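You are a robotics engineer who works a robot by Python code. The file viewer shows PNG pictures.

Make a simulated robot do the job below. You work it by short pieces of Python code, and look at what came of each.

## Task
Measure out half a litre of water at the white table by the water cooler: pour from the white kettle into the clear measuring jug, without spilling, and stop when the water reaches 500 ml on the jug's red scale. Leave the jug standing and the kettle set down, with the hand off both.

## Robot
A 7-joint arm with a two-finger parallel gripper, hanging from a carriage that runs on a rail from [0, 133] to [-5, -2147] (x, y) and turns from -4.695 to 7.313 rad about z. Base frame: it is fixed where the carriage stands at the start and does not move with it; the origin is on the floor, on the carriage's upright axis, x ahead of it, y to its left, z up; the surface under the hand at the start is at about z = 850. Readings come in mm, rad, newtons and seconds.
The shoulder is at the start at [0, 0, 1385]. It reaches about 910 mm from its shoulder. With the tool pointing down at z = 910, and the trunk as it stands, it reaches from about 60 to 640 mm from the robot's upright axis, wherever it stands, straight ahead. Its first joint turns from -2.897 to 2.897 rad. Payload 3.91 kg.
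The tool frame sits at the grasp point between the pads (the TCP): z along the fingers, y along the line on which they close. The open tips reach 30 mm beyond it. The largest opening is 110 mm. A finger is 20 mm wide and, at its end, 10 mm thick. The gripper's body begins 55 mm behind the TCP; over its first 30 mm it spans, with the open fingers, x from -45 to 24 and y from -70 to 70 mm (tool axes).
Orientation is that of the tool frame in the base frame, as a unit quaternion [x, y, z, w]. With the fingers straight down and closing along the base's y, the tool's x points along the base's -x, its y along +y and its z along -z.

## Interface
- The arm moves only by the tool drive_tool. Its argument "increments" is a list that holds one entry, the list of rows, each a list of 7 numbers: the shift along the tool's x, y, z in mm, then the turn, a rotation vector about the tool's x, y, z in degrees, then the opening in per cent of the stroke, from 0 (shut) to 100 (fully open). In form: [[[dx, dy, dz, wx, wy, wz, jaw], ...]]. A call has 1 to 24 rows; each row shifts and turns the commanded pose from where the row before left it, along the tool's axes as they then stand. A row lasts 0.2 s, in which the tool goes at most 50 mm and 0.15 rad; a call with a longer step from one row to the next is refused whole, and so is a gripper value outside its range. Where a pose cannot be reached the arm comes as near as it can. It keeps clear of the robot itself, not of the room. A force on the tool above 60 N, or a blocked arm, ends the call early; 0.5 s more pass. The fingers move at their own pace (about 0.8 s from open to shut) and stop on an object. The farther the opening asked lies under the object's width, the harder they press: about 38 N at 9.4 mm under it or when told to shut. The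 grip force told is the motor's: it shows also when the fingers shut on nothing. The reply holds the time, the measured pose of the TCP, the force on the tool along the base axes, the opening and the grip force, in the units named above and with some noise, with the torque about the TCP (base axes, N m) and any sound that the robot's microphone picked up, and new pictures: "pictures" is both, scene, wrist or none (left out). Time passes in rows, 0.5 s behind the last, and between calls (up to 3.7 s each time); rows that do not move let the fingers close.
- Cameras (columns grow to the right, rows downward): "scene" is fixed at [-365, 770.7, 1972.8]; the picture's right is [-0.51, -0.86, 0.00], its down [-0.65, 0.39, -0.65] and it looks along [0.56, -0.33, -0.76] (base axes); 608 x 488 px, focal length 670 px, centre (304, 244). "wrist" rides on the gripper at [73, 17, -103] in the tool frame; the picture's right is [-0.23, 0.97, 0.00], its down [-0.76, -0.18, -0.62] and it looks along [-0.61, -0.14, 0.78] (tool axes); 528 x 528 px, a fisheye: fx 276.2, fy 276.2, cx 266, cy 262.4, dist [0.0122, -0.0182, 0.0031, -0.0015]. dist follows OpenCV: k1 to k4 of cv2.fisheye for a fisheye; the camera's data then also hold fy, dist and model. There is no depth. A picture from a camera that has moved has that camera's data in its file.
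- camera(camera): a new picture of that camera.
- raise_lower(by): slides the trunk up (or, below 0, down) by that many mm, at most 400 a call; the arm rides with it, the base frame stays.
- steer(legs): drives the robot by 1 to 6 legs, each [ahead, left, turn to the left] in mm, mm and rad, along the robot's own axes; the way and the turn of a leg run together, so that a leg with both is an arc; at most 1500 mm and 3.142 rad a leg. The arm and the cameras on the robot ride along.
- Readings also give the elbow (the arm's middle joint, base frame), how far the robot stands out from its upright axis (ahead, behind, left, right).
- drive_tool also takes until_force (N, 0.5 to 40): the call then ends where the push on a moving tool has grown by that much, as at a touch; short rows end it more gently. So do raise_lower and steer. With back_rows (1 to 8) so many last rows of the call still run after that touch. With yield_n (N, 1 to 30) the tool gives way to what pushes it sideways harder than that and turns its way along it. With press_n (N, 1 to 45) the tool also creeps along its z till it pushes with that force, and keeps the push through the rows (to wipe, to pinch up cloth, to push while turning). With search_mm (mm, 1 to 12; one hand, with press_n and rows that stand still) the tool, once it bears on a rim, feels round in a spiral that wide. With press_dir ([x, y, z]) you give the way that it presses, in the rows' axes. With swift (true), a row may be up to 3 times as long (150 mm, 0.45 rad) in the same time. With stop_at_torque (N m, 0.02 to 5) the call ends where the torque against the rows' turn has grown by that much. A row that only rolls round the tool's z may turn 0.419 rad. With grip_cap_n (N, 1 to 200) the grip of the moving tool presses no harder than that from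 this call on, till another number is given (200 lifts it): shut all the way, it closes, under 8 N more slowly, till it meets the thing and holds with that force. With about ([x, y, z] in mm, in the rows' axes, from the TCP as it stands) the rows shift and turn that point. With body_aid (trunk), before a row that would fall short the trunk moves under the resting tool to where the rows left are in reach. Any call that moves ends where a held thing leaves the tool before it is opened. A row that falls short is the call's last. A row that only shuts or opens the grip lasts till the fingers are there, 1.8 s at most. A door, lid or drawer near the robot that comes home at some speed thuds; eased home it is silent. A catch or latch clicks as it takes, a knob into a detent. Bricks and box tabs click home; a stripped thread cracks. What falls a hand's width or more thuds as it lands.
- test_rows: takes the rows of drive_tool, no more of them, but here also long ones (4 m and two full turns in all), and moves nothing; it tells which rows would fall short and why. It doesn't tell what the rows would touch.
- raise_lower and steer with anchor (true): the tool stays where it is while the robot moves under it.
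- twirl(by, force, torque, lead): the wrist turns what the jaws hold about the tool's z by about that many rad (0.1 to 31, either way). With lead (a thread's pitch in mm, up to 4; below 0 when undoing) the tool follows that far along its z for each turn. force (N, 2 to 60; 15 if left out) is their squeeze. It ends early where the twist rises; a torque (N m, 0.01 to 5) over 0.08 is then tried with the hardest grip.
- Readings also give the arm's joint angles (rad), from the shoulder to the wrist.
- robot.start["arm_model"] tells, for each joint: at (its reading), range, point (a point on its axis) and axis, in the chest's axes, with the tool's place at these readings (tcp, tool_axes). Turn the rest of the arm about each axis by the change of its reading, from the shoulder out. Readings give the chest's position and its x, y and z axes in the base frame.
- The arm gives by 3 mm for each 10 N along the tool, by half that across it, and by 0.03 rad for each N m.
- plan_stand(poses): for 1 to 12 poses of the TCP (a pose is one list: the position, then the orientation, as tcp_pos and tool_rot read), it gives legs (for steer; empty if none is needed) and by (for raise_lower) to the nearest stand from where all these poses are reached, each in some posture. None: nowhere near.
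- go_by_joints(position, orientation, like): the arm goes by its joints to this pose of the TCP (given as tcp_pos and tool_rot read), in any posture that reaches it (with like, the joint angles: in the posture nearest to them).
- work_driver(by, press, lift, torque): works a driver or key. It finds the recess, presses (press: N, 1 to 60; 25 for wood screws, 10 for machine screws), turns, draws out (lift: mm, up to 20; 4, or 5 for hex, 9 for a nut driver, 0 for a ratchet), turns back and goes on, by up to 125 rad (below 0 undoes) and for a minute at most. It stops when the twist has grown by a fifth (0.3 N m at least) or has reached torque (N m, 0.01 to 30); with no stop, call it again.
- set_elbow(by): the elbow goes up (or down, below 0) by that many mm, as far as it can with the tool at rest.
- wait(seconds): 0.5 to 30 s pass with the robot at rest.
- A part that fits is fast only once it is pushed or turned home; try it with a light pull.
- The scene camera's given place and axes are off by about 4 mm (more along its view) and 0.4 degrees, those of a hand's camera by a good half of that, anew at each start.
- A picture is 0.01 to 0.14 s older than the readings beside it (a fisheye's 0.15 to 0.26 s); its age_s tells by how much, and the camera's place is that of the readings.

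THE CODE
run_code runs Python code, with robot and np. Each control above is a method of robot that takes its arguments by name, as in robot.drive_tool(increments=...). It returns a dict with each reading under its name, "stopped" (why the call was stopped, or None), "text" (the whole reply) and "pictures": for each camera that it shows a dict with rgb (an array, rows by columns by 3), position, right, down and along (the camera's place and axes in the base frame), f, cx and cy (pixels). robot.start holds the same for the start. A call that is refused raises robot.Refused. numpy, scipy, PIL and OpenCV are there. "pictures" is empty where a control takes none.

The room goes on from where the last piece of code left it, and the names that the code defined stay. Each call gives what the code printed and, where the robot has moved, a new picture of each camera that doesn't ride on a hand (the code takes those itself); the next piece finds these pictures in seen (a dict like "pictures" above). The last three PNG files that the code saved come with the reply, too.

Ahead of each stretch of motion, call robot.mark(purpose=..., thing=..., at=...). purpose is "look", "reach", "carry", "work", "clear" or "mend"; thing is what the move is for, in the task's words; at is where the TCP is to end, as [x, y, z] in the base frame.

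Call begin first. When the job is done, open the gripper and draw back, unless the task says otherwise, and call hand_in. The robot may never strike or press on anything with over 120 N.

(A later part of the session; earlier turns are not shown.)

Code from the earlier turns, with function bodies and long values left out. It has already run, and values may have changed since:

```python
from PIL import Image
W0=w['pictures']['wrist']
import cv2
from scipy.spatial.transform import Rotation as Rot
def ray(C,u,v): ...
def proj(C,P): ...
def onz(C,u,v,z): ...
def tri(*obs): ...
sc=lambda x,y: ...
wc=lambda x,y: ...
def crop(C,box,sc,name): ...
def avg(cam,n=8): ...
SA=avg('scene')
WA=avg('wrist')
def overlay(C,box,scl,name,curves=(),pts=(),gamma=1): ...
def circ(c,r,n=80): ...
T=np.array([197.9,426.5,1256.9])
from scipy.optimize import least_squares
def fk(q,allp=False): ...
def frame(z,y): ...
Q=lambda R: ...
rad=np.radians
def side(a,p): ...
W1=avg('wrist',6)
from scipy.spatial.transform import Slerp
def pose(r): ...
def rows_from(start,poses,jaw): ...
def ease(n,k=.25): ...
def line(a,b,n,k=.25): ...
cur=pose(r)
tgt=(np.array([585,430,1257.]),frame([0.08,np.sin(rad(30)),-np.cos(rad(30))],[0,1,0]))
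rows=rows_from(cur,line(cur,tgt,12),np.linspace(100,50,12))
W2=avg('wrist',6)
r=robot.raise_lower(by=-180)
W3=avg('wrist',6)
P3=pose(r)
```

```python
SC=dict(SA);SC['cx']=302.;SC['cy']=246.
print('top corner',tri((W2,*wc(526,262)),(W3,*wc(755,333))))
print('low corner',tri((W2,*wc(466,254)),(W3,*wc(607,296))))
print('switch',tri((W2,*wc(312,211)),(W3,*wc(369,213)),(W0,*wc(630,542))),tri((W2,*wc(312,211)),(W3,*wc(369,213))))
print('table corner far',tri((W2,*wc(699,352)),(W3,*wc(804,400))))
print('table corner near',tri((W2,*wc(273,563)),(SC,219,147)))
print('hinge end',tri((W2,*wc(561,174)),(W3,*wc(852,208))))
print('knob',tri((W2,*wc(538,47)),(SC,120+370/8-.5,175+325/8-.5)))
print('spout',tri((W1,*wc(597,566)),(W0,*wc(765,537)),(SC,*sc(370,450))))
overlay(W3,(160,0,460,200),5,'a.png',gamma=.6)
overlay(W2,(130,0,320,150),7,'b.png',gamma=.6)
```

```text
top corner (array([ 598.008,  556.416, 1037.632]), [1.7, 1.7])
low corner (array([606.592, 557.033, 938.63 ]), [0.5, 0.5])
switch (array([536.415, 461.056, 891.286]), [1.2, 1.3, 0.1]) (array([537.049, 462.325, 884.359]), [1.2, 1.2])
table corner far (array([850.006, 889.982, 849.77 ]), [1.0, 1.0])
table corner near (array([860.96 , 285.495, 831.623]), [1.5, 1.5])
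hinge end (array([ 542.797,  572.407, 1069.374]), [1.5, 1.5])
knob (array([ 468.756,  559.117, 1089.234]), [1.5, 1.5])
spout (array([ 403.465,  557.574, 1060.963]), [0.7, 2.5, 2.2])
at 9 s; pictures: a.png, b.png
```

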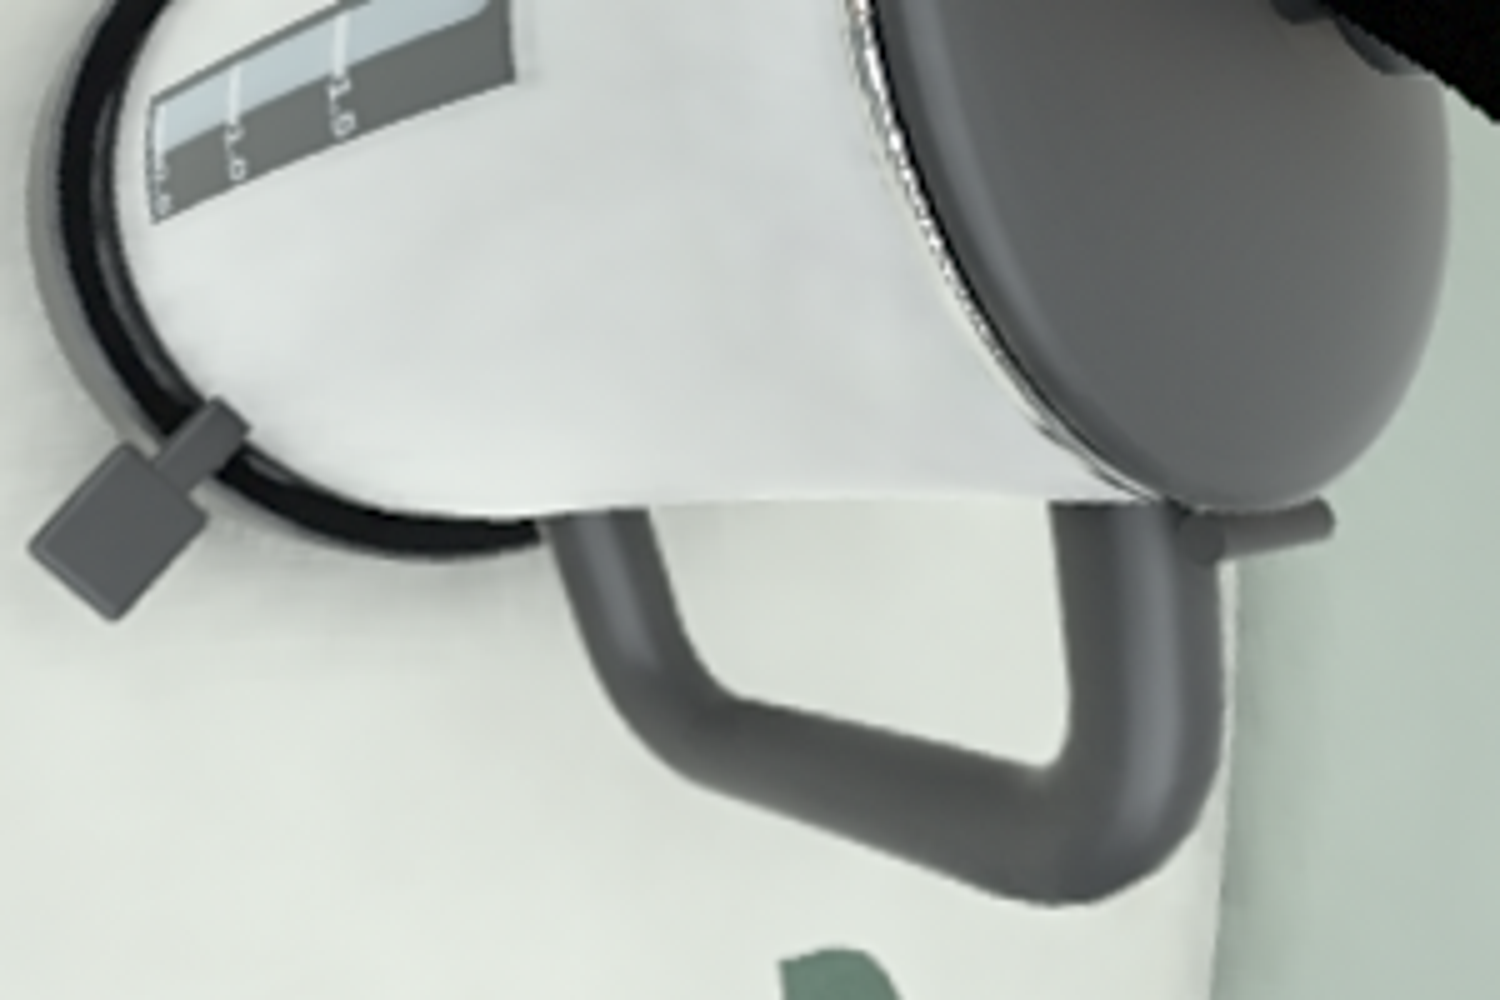

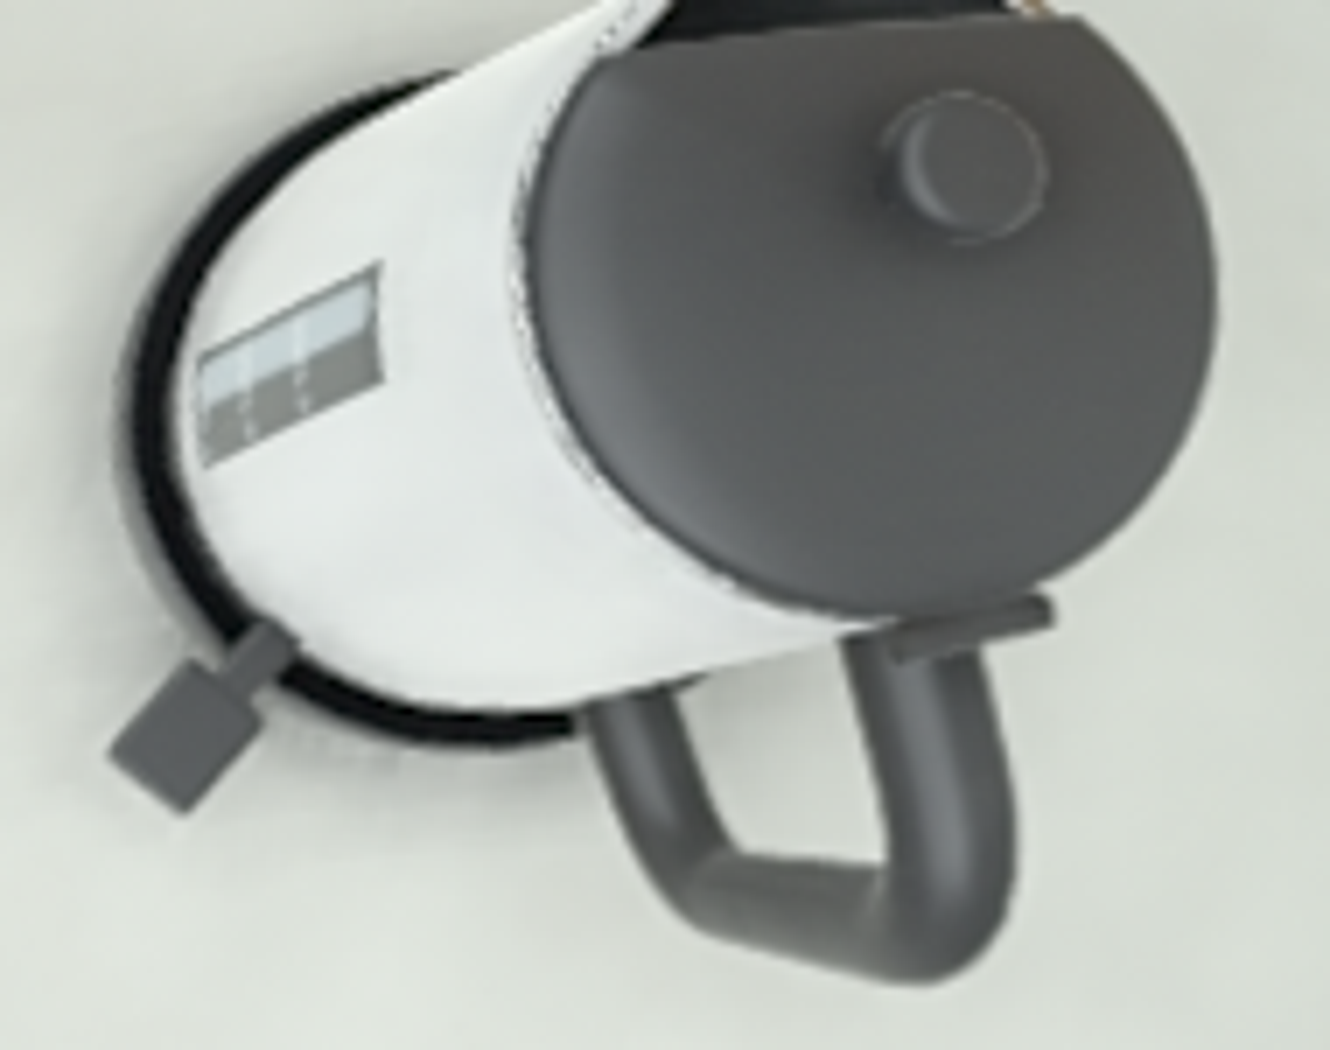

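```python
def dist_circle(C,uv,c,r):
    P=proj(C,circ(c,r,361));cen=P.mean(0);out=[]
    for p in uv:
        i=np.argmin(np.linalg.norm(P[:-1]-p,axis=1));t=P[(i+1)%360]-P[(i-1)%360];n=np.array([t[1],-t[0]]);n/=np.linalg.norm(n);out.append(n@(p-P[i]))
    return np.array(out)
def px(box,s,L): return np.array([(box[0]+x/s-.5,box[1]+y/s-.5) for x,y in L])
def adj(C,e):
    M=np.stack([C['right'],C['down'],C['along']],1);M2=M@Rot.from_rotvec(e[3:6]).as_matrix();D=dict(C)
    D['position']=np.array(C['position'])+M@e[:3];D['right'],D['down'],D['along']=M2.T;return D
# hand-picked edge points
obsC=[
 ('S',SA,'baseB',px((120,175),8,[(160,1030),(230,1135),(330,1188),(450,1210),(570,1196),(700,1138),(790,1050)])),
 ('W',WA,'baseB',px((200,110),6,[(675,760),(695,675),(745,605),(820,553),(910,526),(990,528)])),
 ('W',W1,'baseB',px((0,0),2,[(512,475),(530,442),(560,422),(595,417),(630,424),(660,447)])),
 ('W',W2,'baseB',px((130,0),7,[(113,430),(125,340),(165,250),(125,510)])),
 ('W',W3,'baseB',px((160,0),5,[(27,190),(38,90),(45,290),(90,380),(70,20)])),
 ('W',W2,'baseT',px((130,0),7,[(380,738),(480,750),(560,740)])),
 ('W',W3,'baseT',px((160,0),5,[(400,560),(470,560),(530,547)])),
 ('S',SA,'baseT',px((120,175),8,[(770,705),(810,775),(835,870),(128,920),(140,850)])),
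 ('S',SA,'lid',px((120,175),8,[(106,400),(125,315),(165,262),(400,184),(500,203),(570,252),(610,320),(135,478),(200,532),(270,556)])),
 ('W',W2,'lid',px((130,0),7,[(590,65),(540,170),(527,270),(560,410),(640,520),(740,585),(850,618)])),
 ('W',W3,'lid',px((160,0),5,[(872,10),(905,130),(950,240),(1020,360),(1100,458)])),
 ('S',SA,'jugT',px((245,240),10,[(170,470),(200,370),(270,290),(380,232),(490,215),(600,228),(830,500),(790,620),(700,690)])),
 ('W',WA,'jugT',px((200,110),6,[(120,440),(140,355),(200,275),(290,222),(370,211),(625,480),(590,575),(510,645),(390,682),(270,660)])),
 ('W',W1,'jugT',px((0,0),2,[(285,405),(298,365),(325,344),(433,430),(415,462),(375,478),(340,474)])),
 ('S',SA,'jugB',px((245,240),10,[(285,990),(340,1060),(420,1102),(510,1115),(610,1098),(700,1045)])),
 ('W',WA,'jugB',px((200,110),6,[(300,143),(375,125),(450,140),(505,185)])),
 ('W',W1,'jugB',px((0,0),2,[(365,306),(390,299),(415,307)])),
]
obsP=[ [('W',W2,*px((130,0),7,[(108,752)])[0]),('W',W3,*px((160,0),5,[(27,547)])[0])],
 [('W',W2,*px((130,0),7,[(186,816)])[0]),('W',W3,*px((160,0),5,[(116,622)])[0]),('W',WA,*px((200,110),6,[(682,1002)])[0]),('S',SA,*px((120,175),8,[(715,493)])[0])],
 [('W',W2,*px((130,0),7,[(386,381)])[0]),('W',W3,*px((160,0),5,[(517,80)])[0])],
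 [('W',W2,*px((130,0),7,[(204,468)])[0]),('W',W3,*px((160,0),5,[(154,223)])[0])],
 [('W',W2,*px((130,0),7,[(197,354)])[0]),('W',W3,*px((160,0),5,[(150,100)])[0]),('W',WA,*px((200,110),6,[(738,790)])[0])],
 [('W',W2,*px((130,0),7,[(384,260)])[0]),('W',WA,*px((200,110),6,[(840,1018)])[0])],
 [('W',W2,*wc(699,352)),('W',W3,*wc(804,400))],
 [('W',W1,*wc(597,566)),('W',WA,*px((200,110),6,[(1105,947)])[0]),('S',SA,*px((120,175),8,[(517,602)])[0])],
 [('W',W2,*px((130,0),7,[(980,165)])[0]),('S',SA,*px((120,175),8,[(370,322)])[0])],
 [('W',W2,*wc(273,563)),('S',SA,219,147)],
 [('W',WA,*wc(327,76)),('W',W1,*wc(207,135)),('S',SA,425,412)],
]
# fingertip (inner, -x corner) in the scene picture at start
known=[(SA,T+[-10,58,-30],px((245,160),10,[(312,938)])[0]),(SA,T+[-10,-58,-30],px((245,160),10,[(968,632)])[0])]
def unpack(x):
    return dict(eS=x[:6],eW=x[6:12],zt=x[12],k=x[13:15],Rb=x[15],hb=x[16],zl=x[17],Rl=x[18],j=x[19:21],zj=x[21],RjT=x[22],RjB=x[23],P=x[24:].reshape(-1,3))
def res(x):
    m=unpack(x);cam=lambda t,C:adj(C,m['eS'] if t=='S' else m['eW']);o=[]
    cs=dict(baseB=([*m['k'],m['zt']],m['Rb']),baseT=([*m['k'],m['zt']+m['hb']],m['Rb']),lid=([*m['k'],m['zl']],m['Rl']),jugT=([*m['j'],m['zj']],m['RjT']),jugB=([*m['j'],m['zt']],m['RjB']))
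    for t,C,n,uv in obsC:o+=list(dist_circle(cam(t,C),uv,*cs[n])/.7)
    for P,ob in zip(m['P'],obsP):
        for t,C,u,v in ob:o+=list((proj(cam(t,C),P)[0]-[u,v])/.7)
    for C,P,uv in known:o+=list((proj(cam('S',C),P)[0]-uv)/1.)
    o+=list(m['eS']/[4,4,6,.007,.007,.007])+list(m['eW']/[2.3,2.3,3.5,.004,.004,.004])
    o+=[(m['P'][i][2]-m['zt'])/1 for i in(6,9,10)]+[(m['zt']-850)/3]
    return np.array(o)
x0=np.r_[np.zeros(12),850,482,558,88,18,1063,60,268,408,980,60,48,np.concatenate([tri(*[(C,u,v) for t,C,u,v in ob])[0] for ob in obsP])]
sol=least_squares(res,x0,loss='soft_l1',x_scale='jac');M=unpack(sol.x)
for k,v in M.items():print(k,v)
print(np.round(sol.fun,1))
```

```text
eS [  1.149  -1.767 -14.563   0.002   0.003   0.002]
eW [ 1.49   1.592  0.371  0.005 -0.003 -0.002]
zt 850.7657356939288
k [480.694 559.599]
Rb 90.59097046643437
hb 17.19199063339374
zl 1066.164082521615
Rl 59.48167994984235
j [272.222 404.12 ]
zj 993.1010031177346
RjT 60.60026381528197
RjB 51.54816789765733
P [[ 534.308  447.385  862.575]
 [ 553.393  455.696  888.551]
 [ 477.909  492.323 1014.182]
 [ 476.509  480.985  901.328]
 [ 450.875  485.968  902.197]
 [ 457.787  497.77  1013.007]
 [ 845.909  887.24   850.736]
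 [ 399.622  558.704 1064.522]
 [ 469.721  560.118 1092.234]
 [ 846.447  290.898  850.656]
 [  -5.469  291.979  850.788]]
[ 0.9  0.5  0.7  0.1 -0.3 -0.6 -0.3 -0.5 -0.4 -0.3 -0.   0.1 -0.1 -0.4 -0.8 -1.2  0.1  0.3  0.4  0.6  0.4 -0.   0.8 -1.4 -4.5  0.8  2.4 -5.9  0.1
 -0.1 -0.3  0.8  0.5  0.6 -0.2  1.  -0.2 -0.7 -0.9  0.1 -0.8 -1.3  0.1  0.6  1.8  1.8  0.4  0.2  0.1  2.2  1.9  0.6 -1.3 -2.4 -2.2 -2.3 -1.  -0.1
  0.5  1.1 -0.3 -0.6 -0.4 -0.3 -0.3  0.1  0.4 -0.1 -1.4 -0.3  0.5  0.7  0.5 -0.3 -0.1 -0.2 -1.1 -0.8 -1.2 -0.6  0.1  0.6  0.1  1.2  1.1  1.4  0.7
  1.4  0.6  0.4  0.4  0.2  0.  -1.3 -1.1 -0.9  0.2 -1.8 -0.1  3.   0.1 -0.6 -0.1  0.4 -0.8 -0.8  0.5  0.5 -0.2 -0.1 -0.   0.1 -0.6 -1.8  0.2  0.6
 -0.6 -1.3  0.3  0.6 -0.6 -0.6  0.4  0.4 -0.1 -0.   0.1 -0.  -0.2 -0.   0.  -0.5 -0.   0.4 -0.1  0.4 -0.1 -1.5 -0.3 -0.6 -0.4 -0.2 -1.  -0.3 -0.5
 -0.5 -0.5 -1.   0.4  0.   0.1 -0.1  0.4 -0.2 -0.4 -0.4  0.1  0.1  0.3 -0.4 -2.4  0.3  0.4  0.3  0.6  0.7  0.1  1.3 -0.7 -0.5 -0.  -0.1  0.   0.3]
at 9 s; pictures: none, as the robot has not moved
```

```python
cS=lambda C:adj(C,M['eS']);cW=lambda C:adj(C,M['eW'])
def dline(C,uv,A,B):
    o=[]
    for p in uv:
        c,d=ray(C,*p);n=np.cross(d,B-A);n/=np.linalg.norm(n);o.append(abs(n@(A-c)))
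    return np.array(o)
bar=[(cW(W3),px((160,0),5,[(780,704),(880,726),(990,755),(740,797),(850,840),(970,885)])),(cW(W2),px((130,0),7,[(770,856),(860,865),(730,940),(800,962),(860,977)]))]
top=[(cW(W3),px((160,0),5,[(1053,520),(1063,600),(1070,680),(1220,590),(1226,680)])),(cW(W2),px((130,0),7,[(848,660),(868,730),(884,800),(985,680),(1005,760)])),(cS(SA),px((120,175),8,[(250,140),(272,175)]))]
def hres(x):
    ya=x[0];pt=lambda u,z:np.array([M['k'][0]+u*np.cos(ya),M['k'][1]+u*np.sin(ya),z]);o=[]
    for C,uv in bar:o+=list(dline(C,uv,pt(x[1],950),pt(x[2],1030))-x[3])
    for C,uv in top:o+=list(dline(C,uv,pt(60,x[4]),pt(110,x[5]))-x[6])
    return o
h=least_squares(hres,[0,125,120,12,1048,1040,12]);print(h.x,np.round(h.fun,1))
for n,L in dict(inner=[(1053,510),(1063,600),(1070,680),(1068,735),(1055,762),(1035,767),(990,755),(740,696),(705,675),(670,590),(648,510)],outer=[(1220,590),(1226,700),(1215,775),(1180,840),(1120,890),(1055,906),(970,885),(700,782),(630,720),(590,630),(550,530)]).items():
    for p in px((160,0),5,L):
        o,d=ray(cW(W3),*p);print(n,(o+d*(560-o[1])/d[1]).round(1))
```

```text
[   0.003  127.001  123.392   11.09  1044.711 1048.372   11.109] [ 0.4  1.   1.3 -1.4 -0.4 -0.4 -1.7 -1.  -0.1  1.1  1.2  0.1 -0.2 -0.2  1.   1.4  0.7  0.3  0.6 -1.2 -1.  -0.8 -0.7]
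inner [ 546.3  560.  1030.3]
inner [ 560.4  560.  1031.5]
inner [ 573.3  560.  1032.5]
inner [ 582.7  560.  1032. ]
inner [ 588.1  560.  1029.3]
inner [ 590.3  560.  1024.9]
inner [ 591.   560.  1014.8]
inner [595.5 560.  945.7]
inner [593.  560.  934.3]
inner [575.  560.  926.1]
inner [557.5 560.  922.7]
outer [ 552.8  560.  1060.2]
outer [ 568.7  560.  1061.7]
outer [ 580.7  560.  1060.4]
outer [ 593.3  560.  1054.7]
outer [ 606.1  560.  1043.4]
outer [ 614.4  560.  1029.5]
outer [ 617.8  560.  1009.2]
outer [619.9 560.  926.9]
outer [610.2 560.  901.7]
outer [589.2 560.  890.8]
outer [565.1 560.  881. ]
at 9 s; pictures: none, as the robot has not moved
```

```python
from scipy.ndimage import map_coordinates
SB=avg('scene',40)
J=M['j']
Rj=lambda z:M['RjB']+(M['RjT']-M['RjB'])*(z-M['zt'])/(M['zj']-M['zt'])
def unwrap(C,a0,a1,z0=850,z1=995,s=6):
    a,z=np.meshgrid(rad(np.arange(a0,a1,1/s)),np.arange(z1,z0,-1/s));P=np.stack([J[0]+Rj(z)*np.cos(a),J[1]+Rj(z)*np.sin(a),z],-1)
    uv=proj(C,P.reshape(-1,3));return np.stack([map_coordinates(C['rgb'][...,c].astype(float),[uv[:,1],uv[:,0]],order=3).reshape(z.shape) for c in range(3)],-1)
def enh(im,g=5): return np.uint8(np.clip(140+g*(im-np.median(im.reshape(-1,3),0)),0,255))
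Image.fromarray(np.hstack([enh(unwrap(cS(SB),-180,-100)),enh(unwrap(cW(WA),-180,-100)),enh(unwrap(cW(W1),-180,-100))])).save('a.png')
Image.fromarray(enh(SB['rgb'][255:356,255:335])).resize((960,1212),Image.NEAREST).save('b.png')
for n,p in dict(a=(160,668),b=(920,550)).items():
    print(P3[1].T@(ray(cW(W3),*wc(*p))[0]-P3[0]))
    o,d=ray(cW(W3),*wc(*p));o=P3[1].T@(o-P3[0]);d=P3[1].T@d;print(o+d*(-55-o[2])/d[2])
```

```text
[  72.627   20.419 -101.624]
[ 20.513 -58.976 -55.   ]
[  72.627   20.419 -101.624]
[ 20.79   61.698 -55.   ]
at 9 s; pictures: a.png, b.png
```

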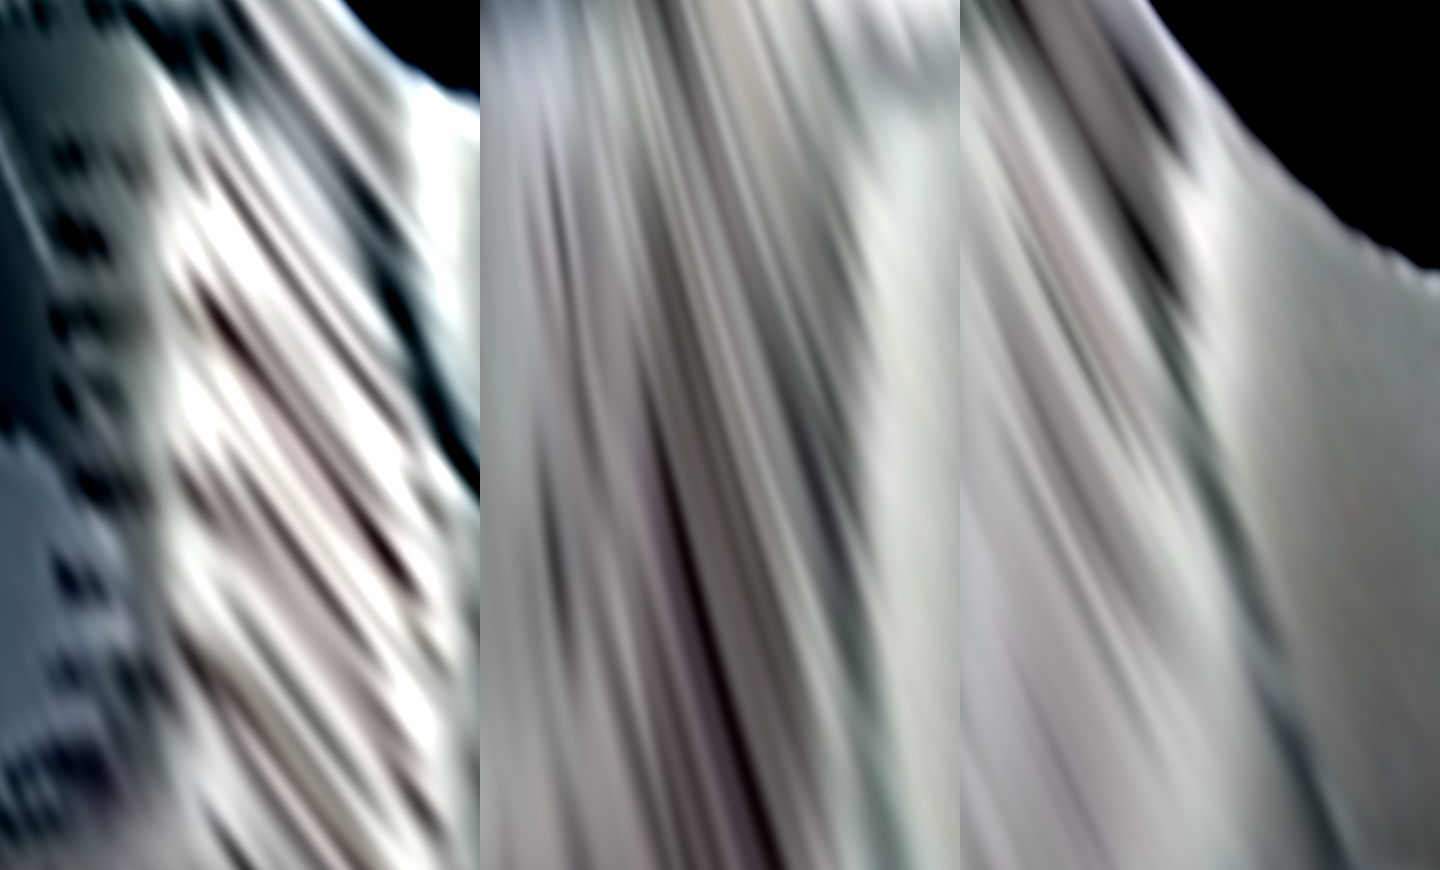

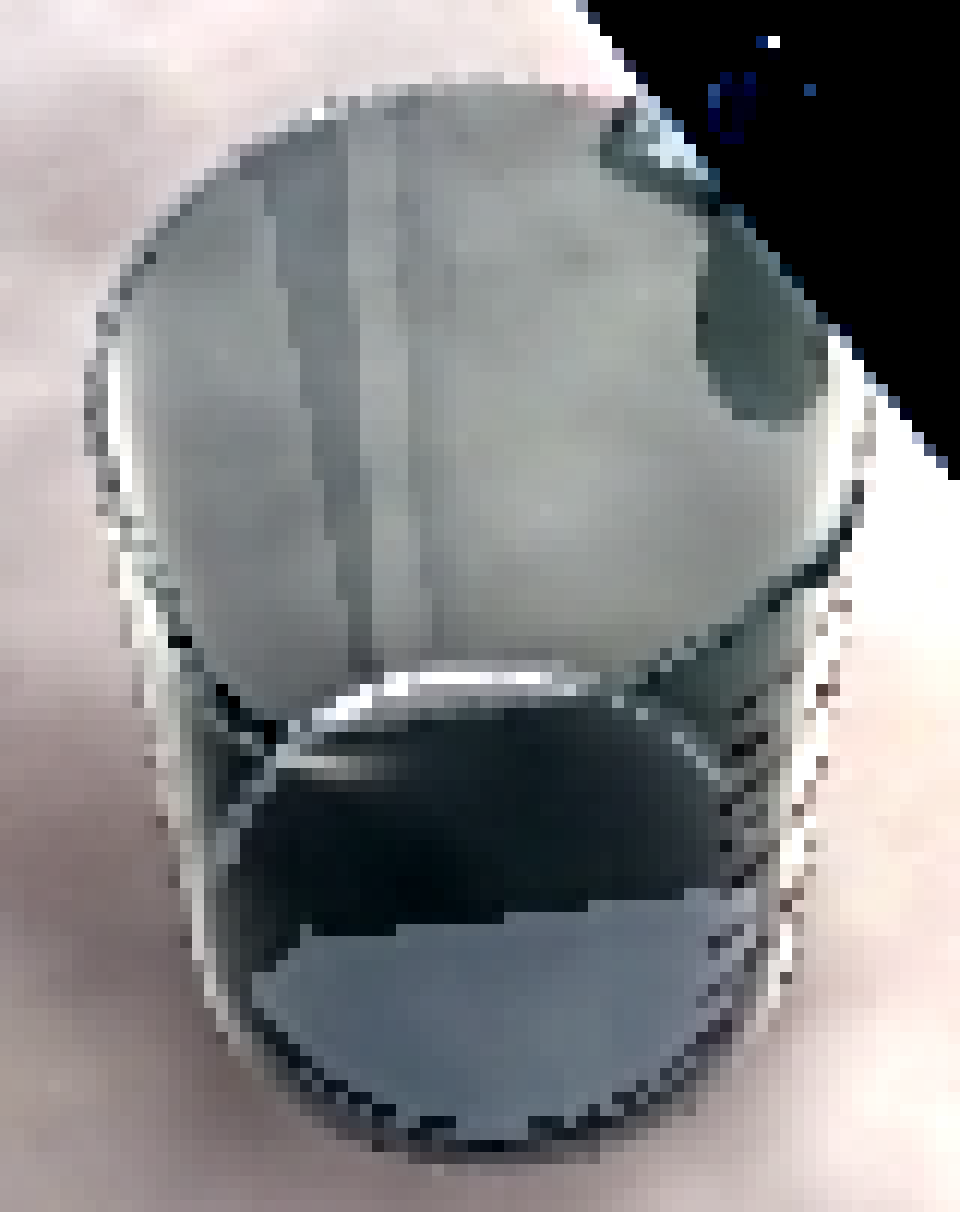

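```python
def Rtilt(th):
    th=rad(th);return np.array([[-np.sin(th),0,np.cos(th)],[np.cos(th),0,np.sin(th)],[0,1,0]]).T
cur=pose(r)
G=np.array([604.5,557,1011.]);Rg=Rtilt(3)
pre=(G+[0,-70,0],Rg)
path=line(cur,pre,17)
rows=rows_from(cur,path,45)
print(np.abs(np.linalg.norm(np.array(rows)[:,3:6],axis=1)).max())
def pourpose(th,sp): R=Rtilt(th);return (np.array(sp)-R@[53,-205,0],R)
chain=path+[(G,Rg),(G+[0,0,60],Rtilt(-15)),pourpose(40,[310,404,1040]),pourpose(65,[297,404,1020]),pourpose(90,[297,404,1020])]
print(robot.test_rows(increments=[rows_from(cur,chain,45)])['text'])
# clearance of finger tips / body to the kettle along the approach
for p,R in path[::2]:
    pts=np.array([p+R@[x,y,z] for x,y,z in[(sx*10,sy*40,30) for sx in(-1,1) for sy in(-1,1)]+[(x,y,-55) for x in(-45,24) for y in(-70,70)]+[(90,17,-90)]])
    print(np.hypot(pts[:,0]-481,pts[:,1]-560).min().round(),pts[:,1].max().round(),pts[:,2].min().round())
```

```text
8.325170554216356
every row is in reach
122.0 480.0 1031.0
124.0 485.0 1025.0
127.0 493.0 1013.0
132.0 501.0 1004.0
116.0 507.0 997.0
103.0 511.0 979.0
95.0 514.0 968.0
93.0 516.0 963.0
94.0 517.0 962.0
at 9 s; pictures: scene
```

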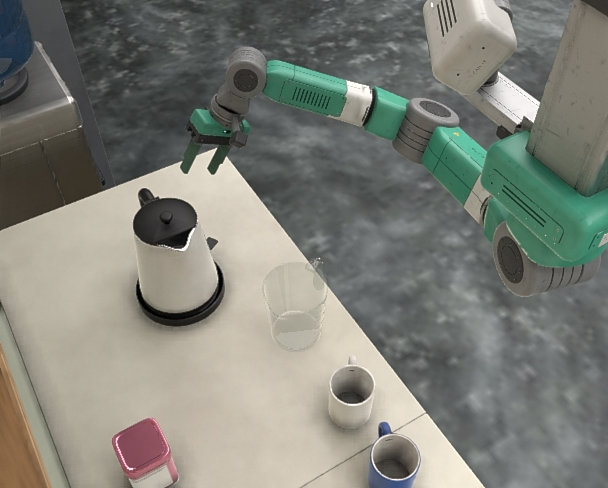

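```python
robot.mark(purpose='reach',thing='white kettle',at=list(G))
r=robot.drive_tool(increments=[rows]);print(r['text'])
W4=avg('wrist',6);P4=pose(r)
hb=[[[607.7+s,560,950],[604+s,560,1030]] for s in(-11,11)]+[[[545,560,1046+s],[595,560,1046+s]] for s in(-11,11)]+[circ([*M['k'],1066],59.5)]
overlay(cW(W4),(0,0,528,528),2.4,'w.png',hb,gamma=.7)
```

```text
time_s: 13.0
tcp_pos: [603.9, 488.8, 1010.4]
tool_rot: [0.486, 0.512, 0.514, -0.487]
wrist_force: [-0.1, 0.7, -1.4]
torque: [-0.01, 0.0, 0.02]
width: 49.8
finger_force: 0.1
joint angles: [0.103, 0.897, -0.792, 0.977, 2.107, -1.042, 1.639]
elbow: [294.5, 126.3, 1003.4]
joints allow a turn about the tool's z of: [1.396, -4.712]
trunk travel left (down, up): [-127.0, 453.0]
robot x, y, heading: [4.1, 124.5, -0.001]
stands out: [661.0, 94.0, 389.0, 94.0]
chest position: [0.1, 130.2, 1206.3]
chest axes: [[1.0, 0.0, -0.0001], [0.0, 1.0, 0.0], [0.0001, 0.0, 1.0]]
at 13 s; pictures: scene, w.png
```

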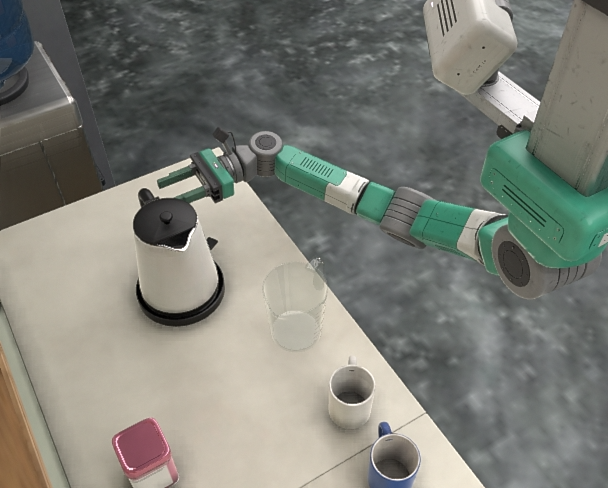

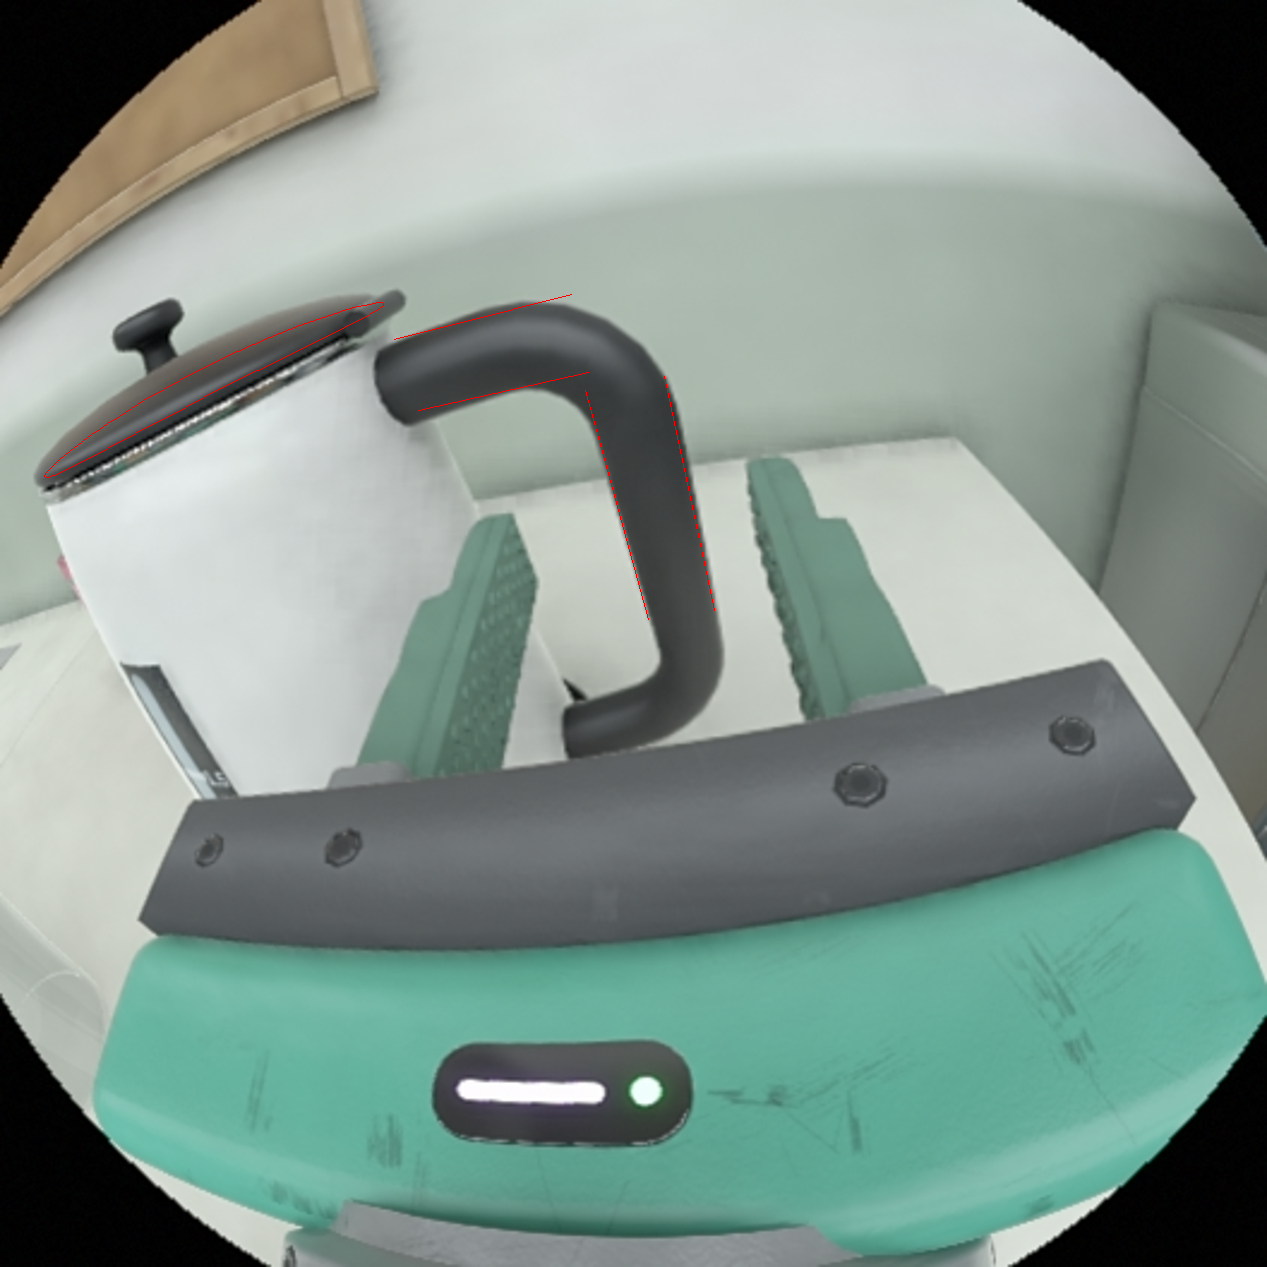

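```python
cur=pose(r);G=np.array([605.3,560,1011.]);Rg=Rtilt(3)
rows=rows_from(cur,line(cur,(G,Rg),5),[45,45,45,42,36])+[[0,0,0,0,0,0,0]]
r=robot.drive_tool(increments=[rows]);print(r['text'])
W5=avg('wrist',6);P5=pose(r)
overlay(cW(W5),(0,0,528,528),2.4,'w.png',hb,gamma=.7)
```

```text
time_s: 14.9
tcp_pos: [606.2, 558.9, 1010.0]
tool_rot: [0.487, 0.514, 0.514, -0.484]
wrist_force: [0.5, 0.1, 0.5]
torque: [0.05, -0.01, -0.02]
width: 22.7
finger_force: 37.4
joint angles: [-0.07, 0.986, -0.789, 0.794, 2.176, -0.969, 1.553]
elbow: [309.5, 178.0, 1031.2]
joints allow a turn about the tool's z of: [1.571, -4.538]
trunk travel left (down, up): [-127.0, 453.0]
robot x, y, heading: [4.1, 124.5, -0.001]
stands out: [664.0, 94.0, 460.0, 94.0]
chest position: [0.2, 129.6, 1205.0]
chest axes: [[1.0, 0.0, 0.0], [0.0, 1.0, 0.0], [0.0, 0.0, 1.0]]
at 15 s; pictures: scene, w.png
```

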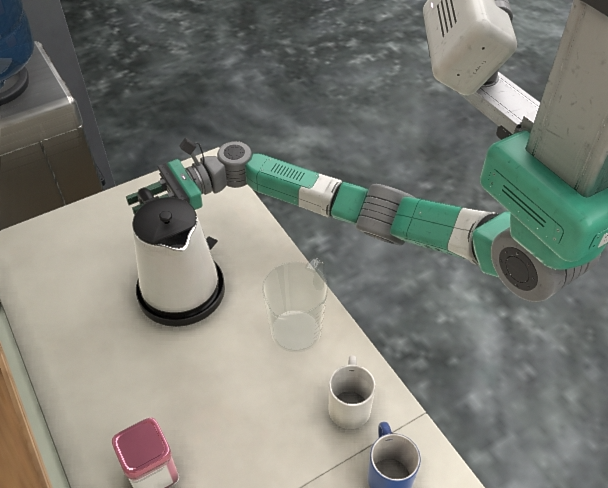

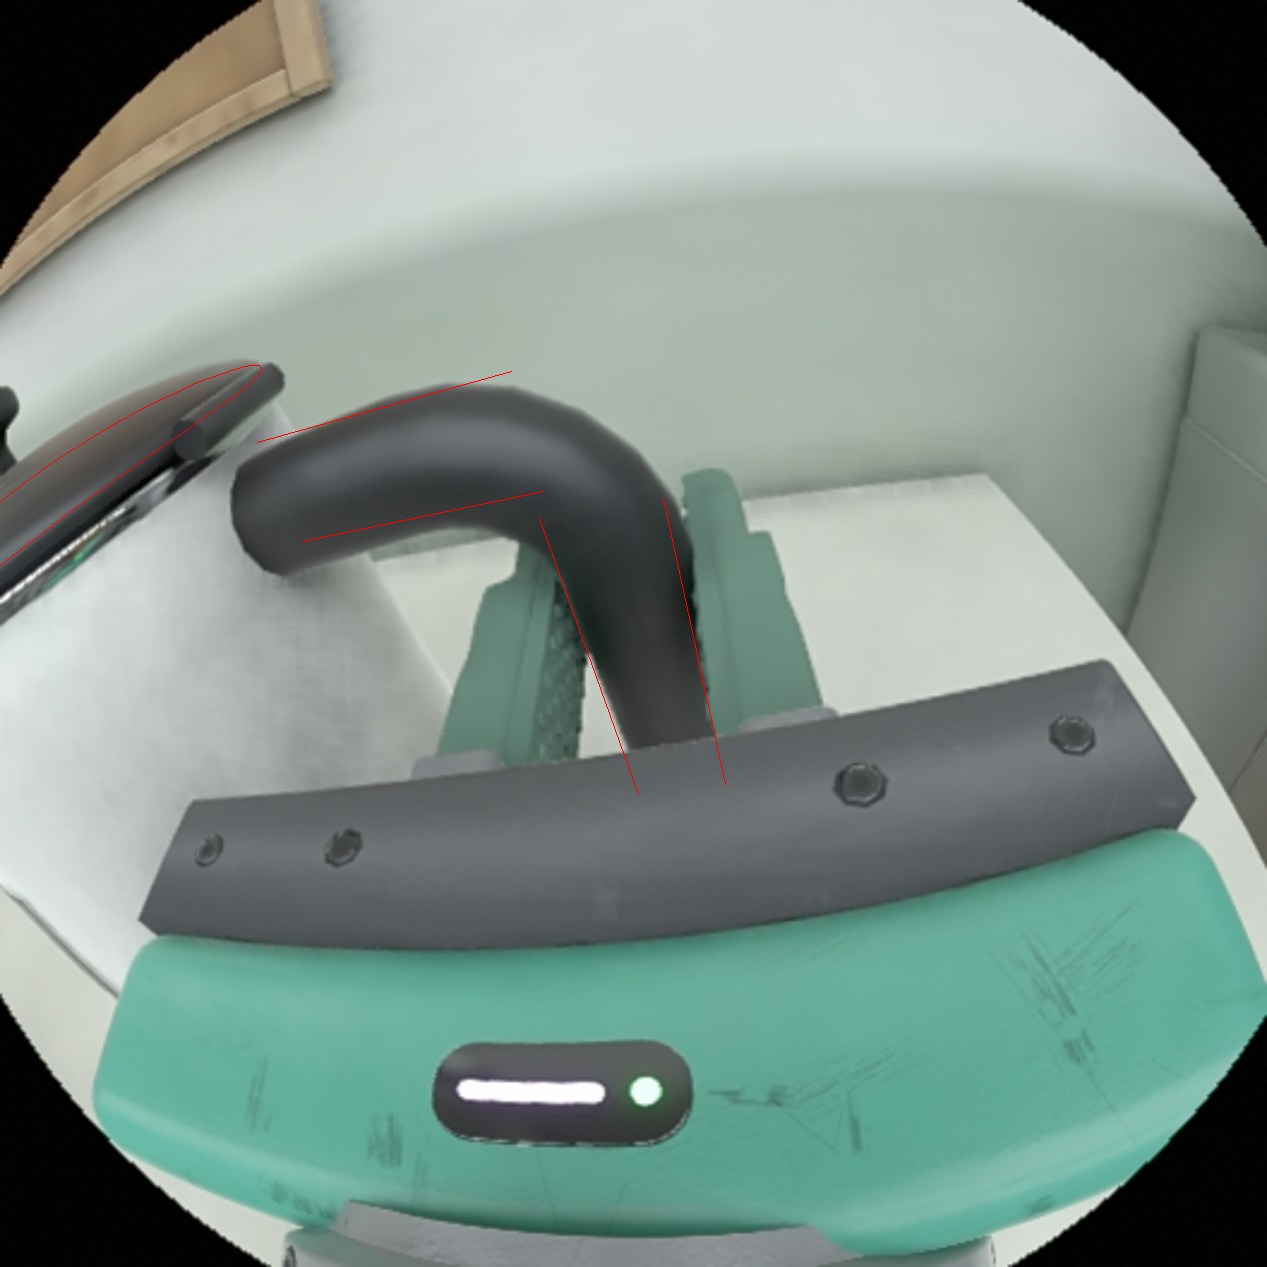

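```python
S5=avg('scene',6)
robot.mark(purpose='carry',thing='white kettle',at=[505,404,1130])
cmd=(G,Rg);tg=(G+[0,0,22],Rtilt(-3))
rows=rows_from(cmd,line(cmd,tg,6),0);cmd=tg
r=robot.drive_tool(increments=[rows]);print(r['text'])
W6=avg('wrist',4);P6=pose(r);S6=avg('scene',6)
crop(W6,(0,0,528,528),2.4,'w.png');overlay(S6,(120,150,240,335),7,'c.png',gamma=.6)
```

```text
time_s: 16.8
tcp_pos: [603.9, 559.1, 1030.6]
tool_rot: [0.512, 0.491, 0.485, -0.511]
wrist_force: [0.6, -1.3, -13.7]
torque: [0.05, -1.44, -0.01]
width: 24.7
finger_force: 38.1
joint angles: [-0.044, 0.998, -0.81, 0.857, 2.161, -0.951, 1.723]
elbow: [313.7, 169.9, 1033.7]
joints allow a turn about the tool's z of: [1.396, -4.712]
trunk travel left (down, up): [-127.0, 453.0]
robot x, y, heading: [4.1, 124.5, -0.001]
stands out: [661.0, 94.0, 459.0, 94.0]
chest position: [-1.0, 129.4, 1204.9]
chest axes: [[1.0, 0.0, -0.0007], [0.0, 1.0, -0.0007], [0.0007, 0.0007, 1.0]]
at 17 s; pictures: scene, w.png, c.png
```

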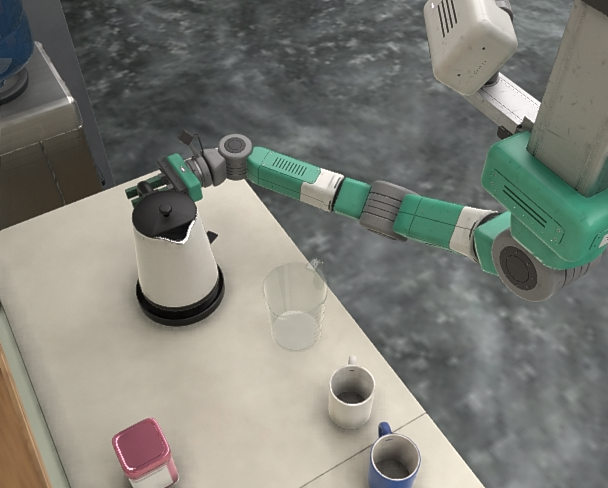

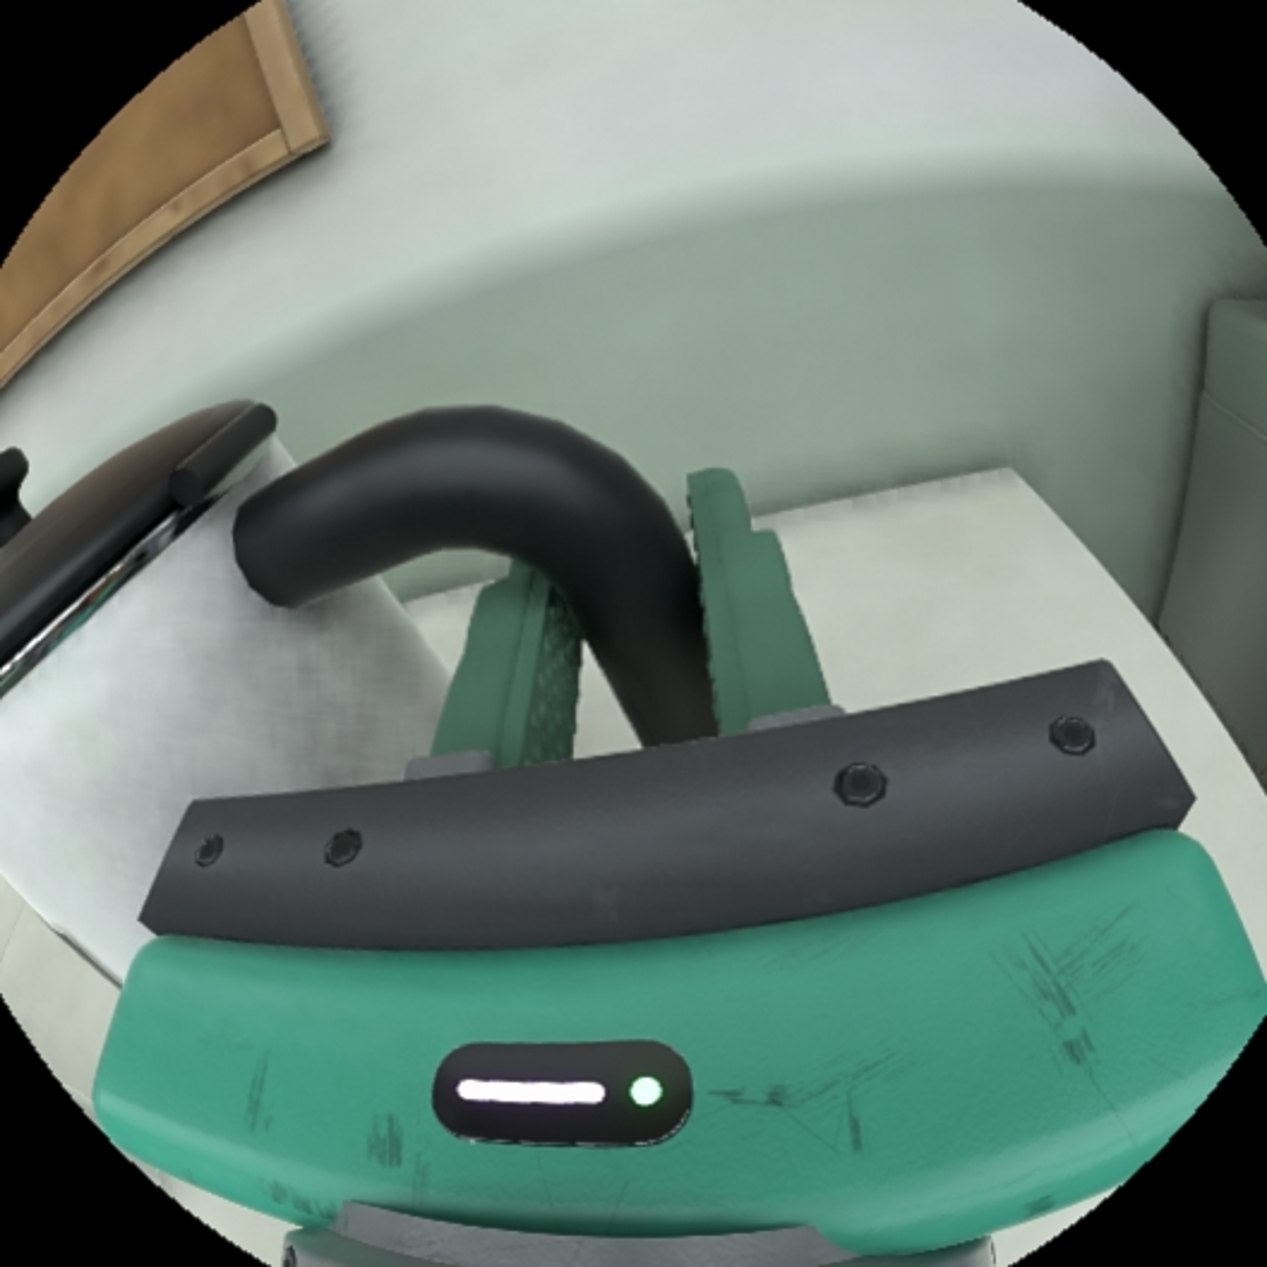

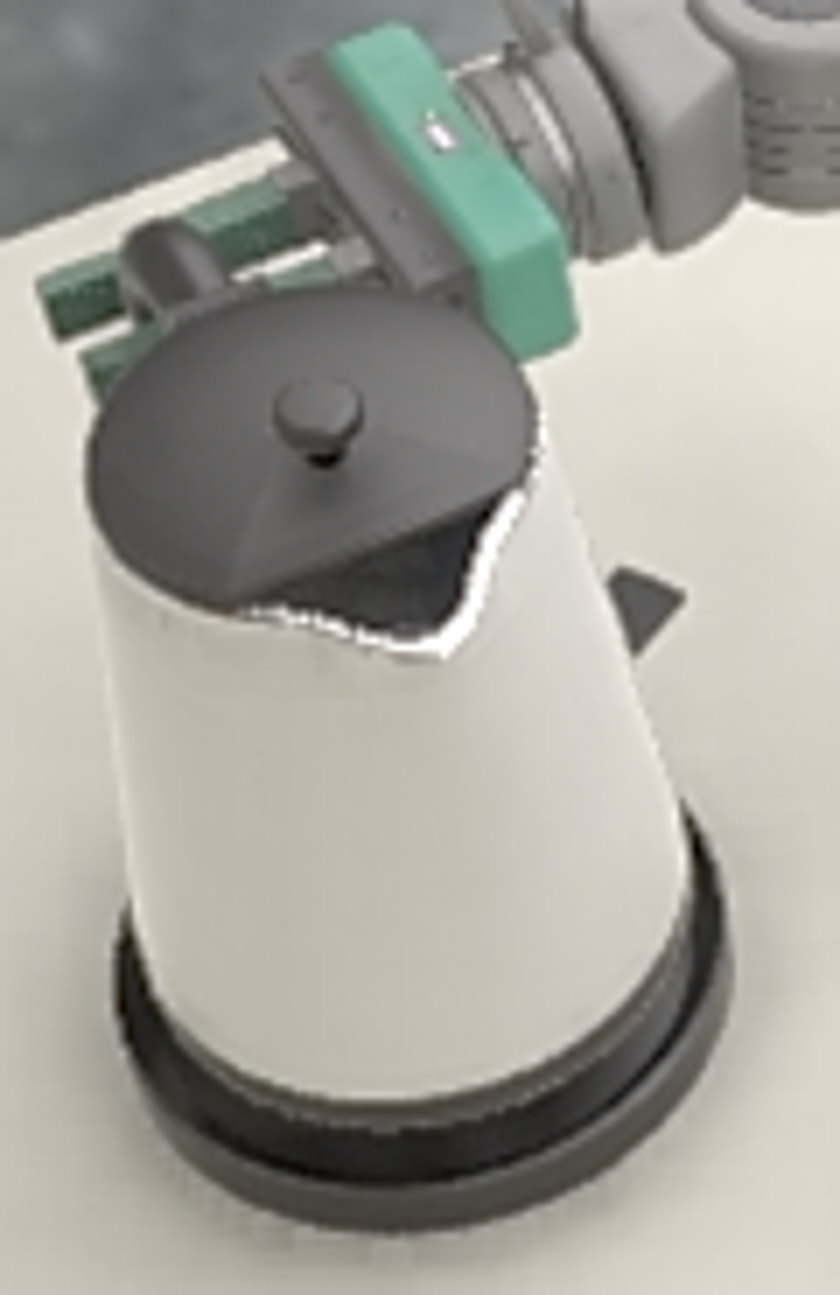

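```python
K0=np.array([*M['k'],0.])
def krad(z,a,inner=True):
    base=81+(59.5-81)*(z-875)/(1063-875)-(2.5 if inner else 0)
    da=np.abs((a)%(2*np.pi)-np.pi)
    return base+21*np.clip((z-1020)/43,0,1)**1.5*np.clip(np.cos(np.clip(da/0.55,0,1)*np.pi/2),0,1)**2
g=np.mgrid[-84:84:2,-84:84:2,876:1063:2].reshape(3,-1).T+.5
g=g[np.hypot(g[:,0],g[:,1])<krad(g[:,2],np.arctan2(g[:,1],g[:,0]))]
zz=np.linspace(876,1063,100)
def Vk(th):
    t=rad(th);hg=g[:,0]*np.sin(t)+g[:,2]*np.cos(t);hw=(-krad(zz,np.pi)*np.sin(t)+zz*np.cos(t))
    return (hg<hw.max()).sum()*8e-3,(hg<hw[-1]).sum()*8e-3,(hg<-57*np.sin(t)+1063*np.cos(t)).sum()*8e-3
for th in range(40,100,5):print(th,np.round(Vk(th)))
# in-hand tracker: dark contour of handle + hinge, reference W5
def toolcam(C,P):
    D=cW(C);E=dict(D);E['position']=P[1].T@(D['position']-P[0])
    for k in('right','down','along'):E[k]=P[1].T@D[k]
    return E
TC=toolcam(W5,P5)
from scipy.ndimage import distance_transform_edt as edt,gaussian_filter
def sdf(C):
    gimg=C['rgb'].mean(2);m=(gimg<85)&(C['rgb'][...,1]-C['rgb'][...,0]<12)
    m=cv2.morphologyEx(np.uint8(m),cv2.MORPH_CLOSE,np.ones((5,5)))>0
    return gaussian_filter(edt(~m)-edt(m),1)
ref=px((0,0),2.4,[(300,432),(340,413),(380,398),(420,387),(470,383),(520,391),(570,409),(610,436),(645,470),(665,498),(310,566),(350,551),(400,536),(450,528),(490,531),(232,500),(245,550),(595,665),(610,700),(625,735)])
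refP=np.array([(lambda o,d:o+d*(1-o[2])/d[2])(*ray(TC,*p)) for p in ref])
def track(C,x0=(0,0,0)):
    D=sdf(C);D0=sdf(W5);b=map_coordinates(D0,[ref[:,1],ref[:,0]],order=1)
    def f(x):
        P=refP@Rot.from_rotvec([0,0,-rad(x[0])]).as_matrix().T+[x[1],x[2],0];uv=proj(TC,P)
        return map_coordinates(D,[uv[:,1],uv[:,0]],order=1)-b
    s=min([least_squares(f,np.array(x0,float)+[d,0.01,0.01],loss='soft_l1',diff_step=1e-3) for d in(-4,0.01,4)],key=lambda s:s.cost);return s.x,np.round(s.fun,1)
print(track(W6,(6,0,0)))
```

```text
40 [1935. 1935. 2169.]
45 [1737. 1737. 2039.]
50 [1510. 1510. 1874.]
55 [1223. 1223. 1653.]
60 [ 947.  945. 1390.]
65 [ 716.  693. 1131.]
70 [528. 473. 884.]
75 [375. 286. 659.]
80 [250. 139. 454.]
85 [148.  37. 276.]
90 [ 62.   0. 134.]
95 [16.  0. 25.]
(array([ 6.071, -0.527, -0.288]), array([ 0.5,  0.7,  0.7,  0.2,  0.8,  0. ,  0.1, -0.3, -0.6, -0.1,  1.2,  0.1,  0.1,  0.3,  1.9, -0.7, -0.8,  2.5, -0.7, -0.7]))
at 17 s; pictures: none, as the robot has not moved
```

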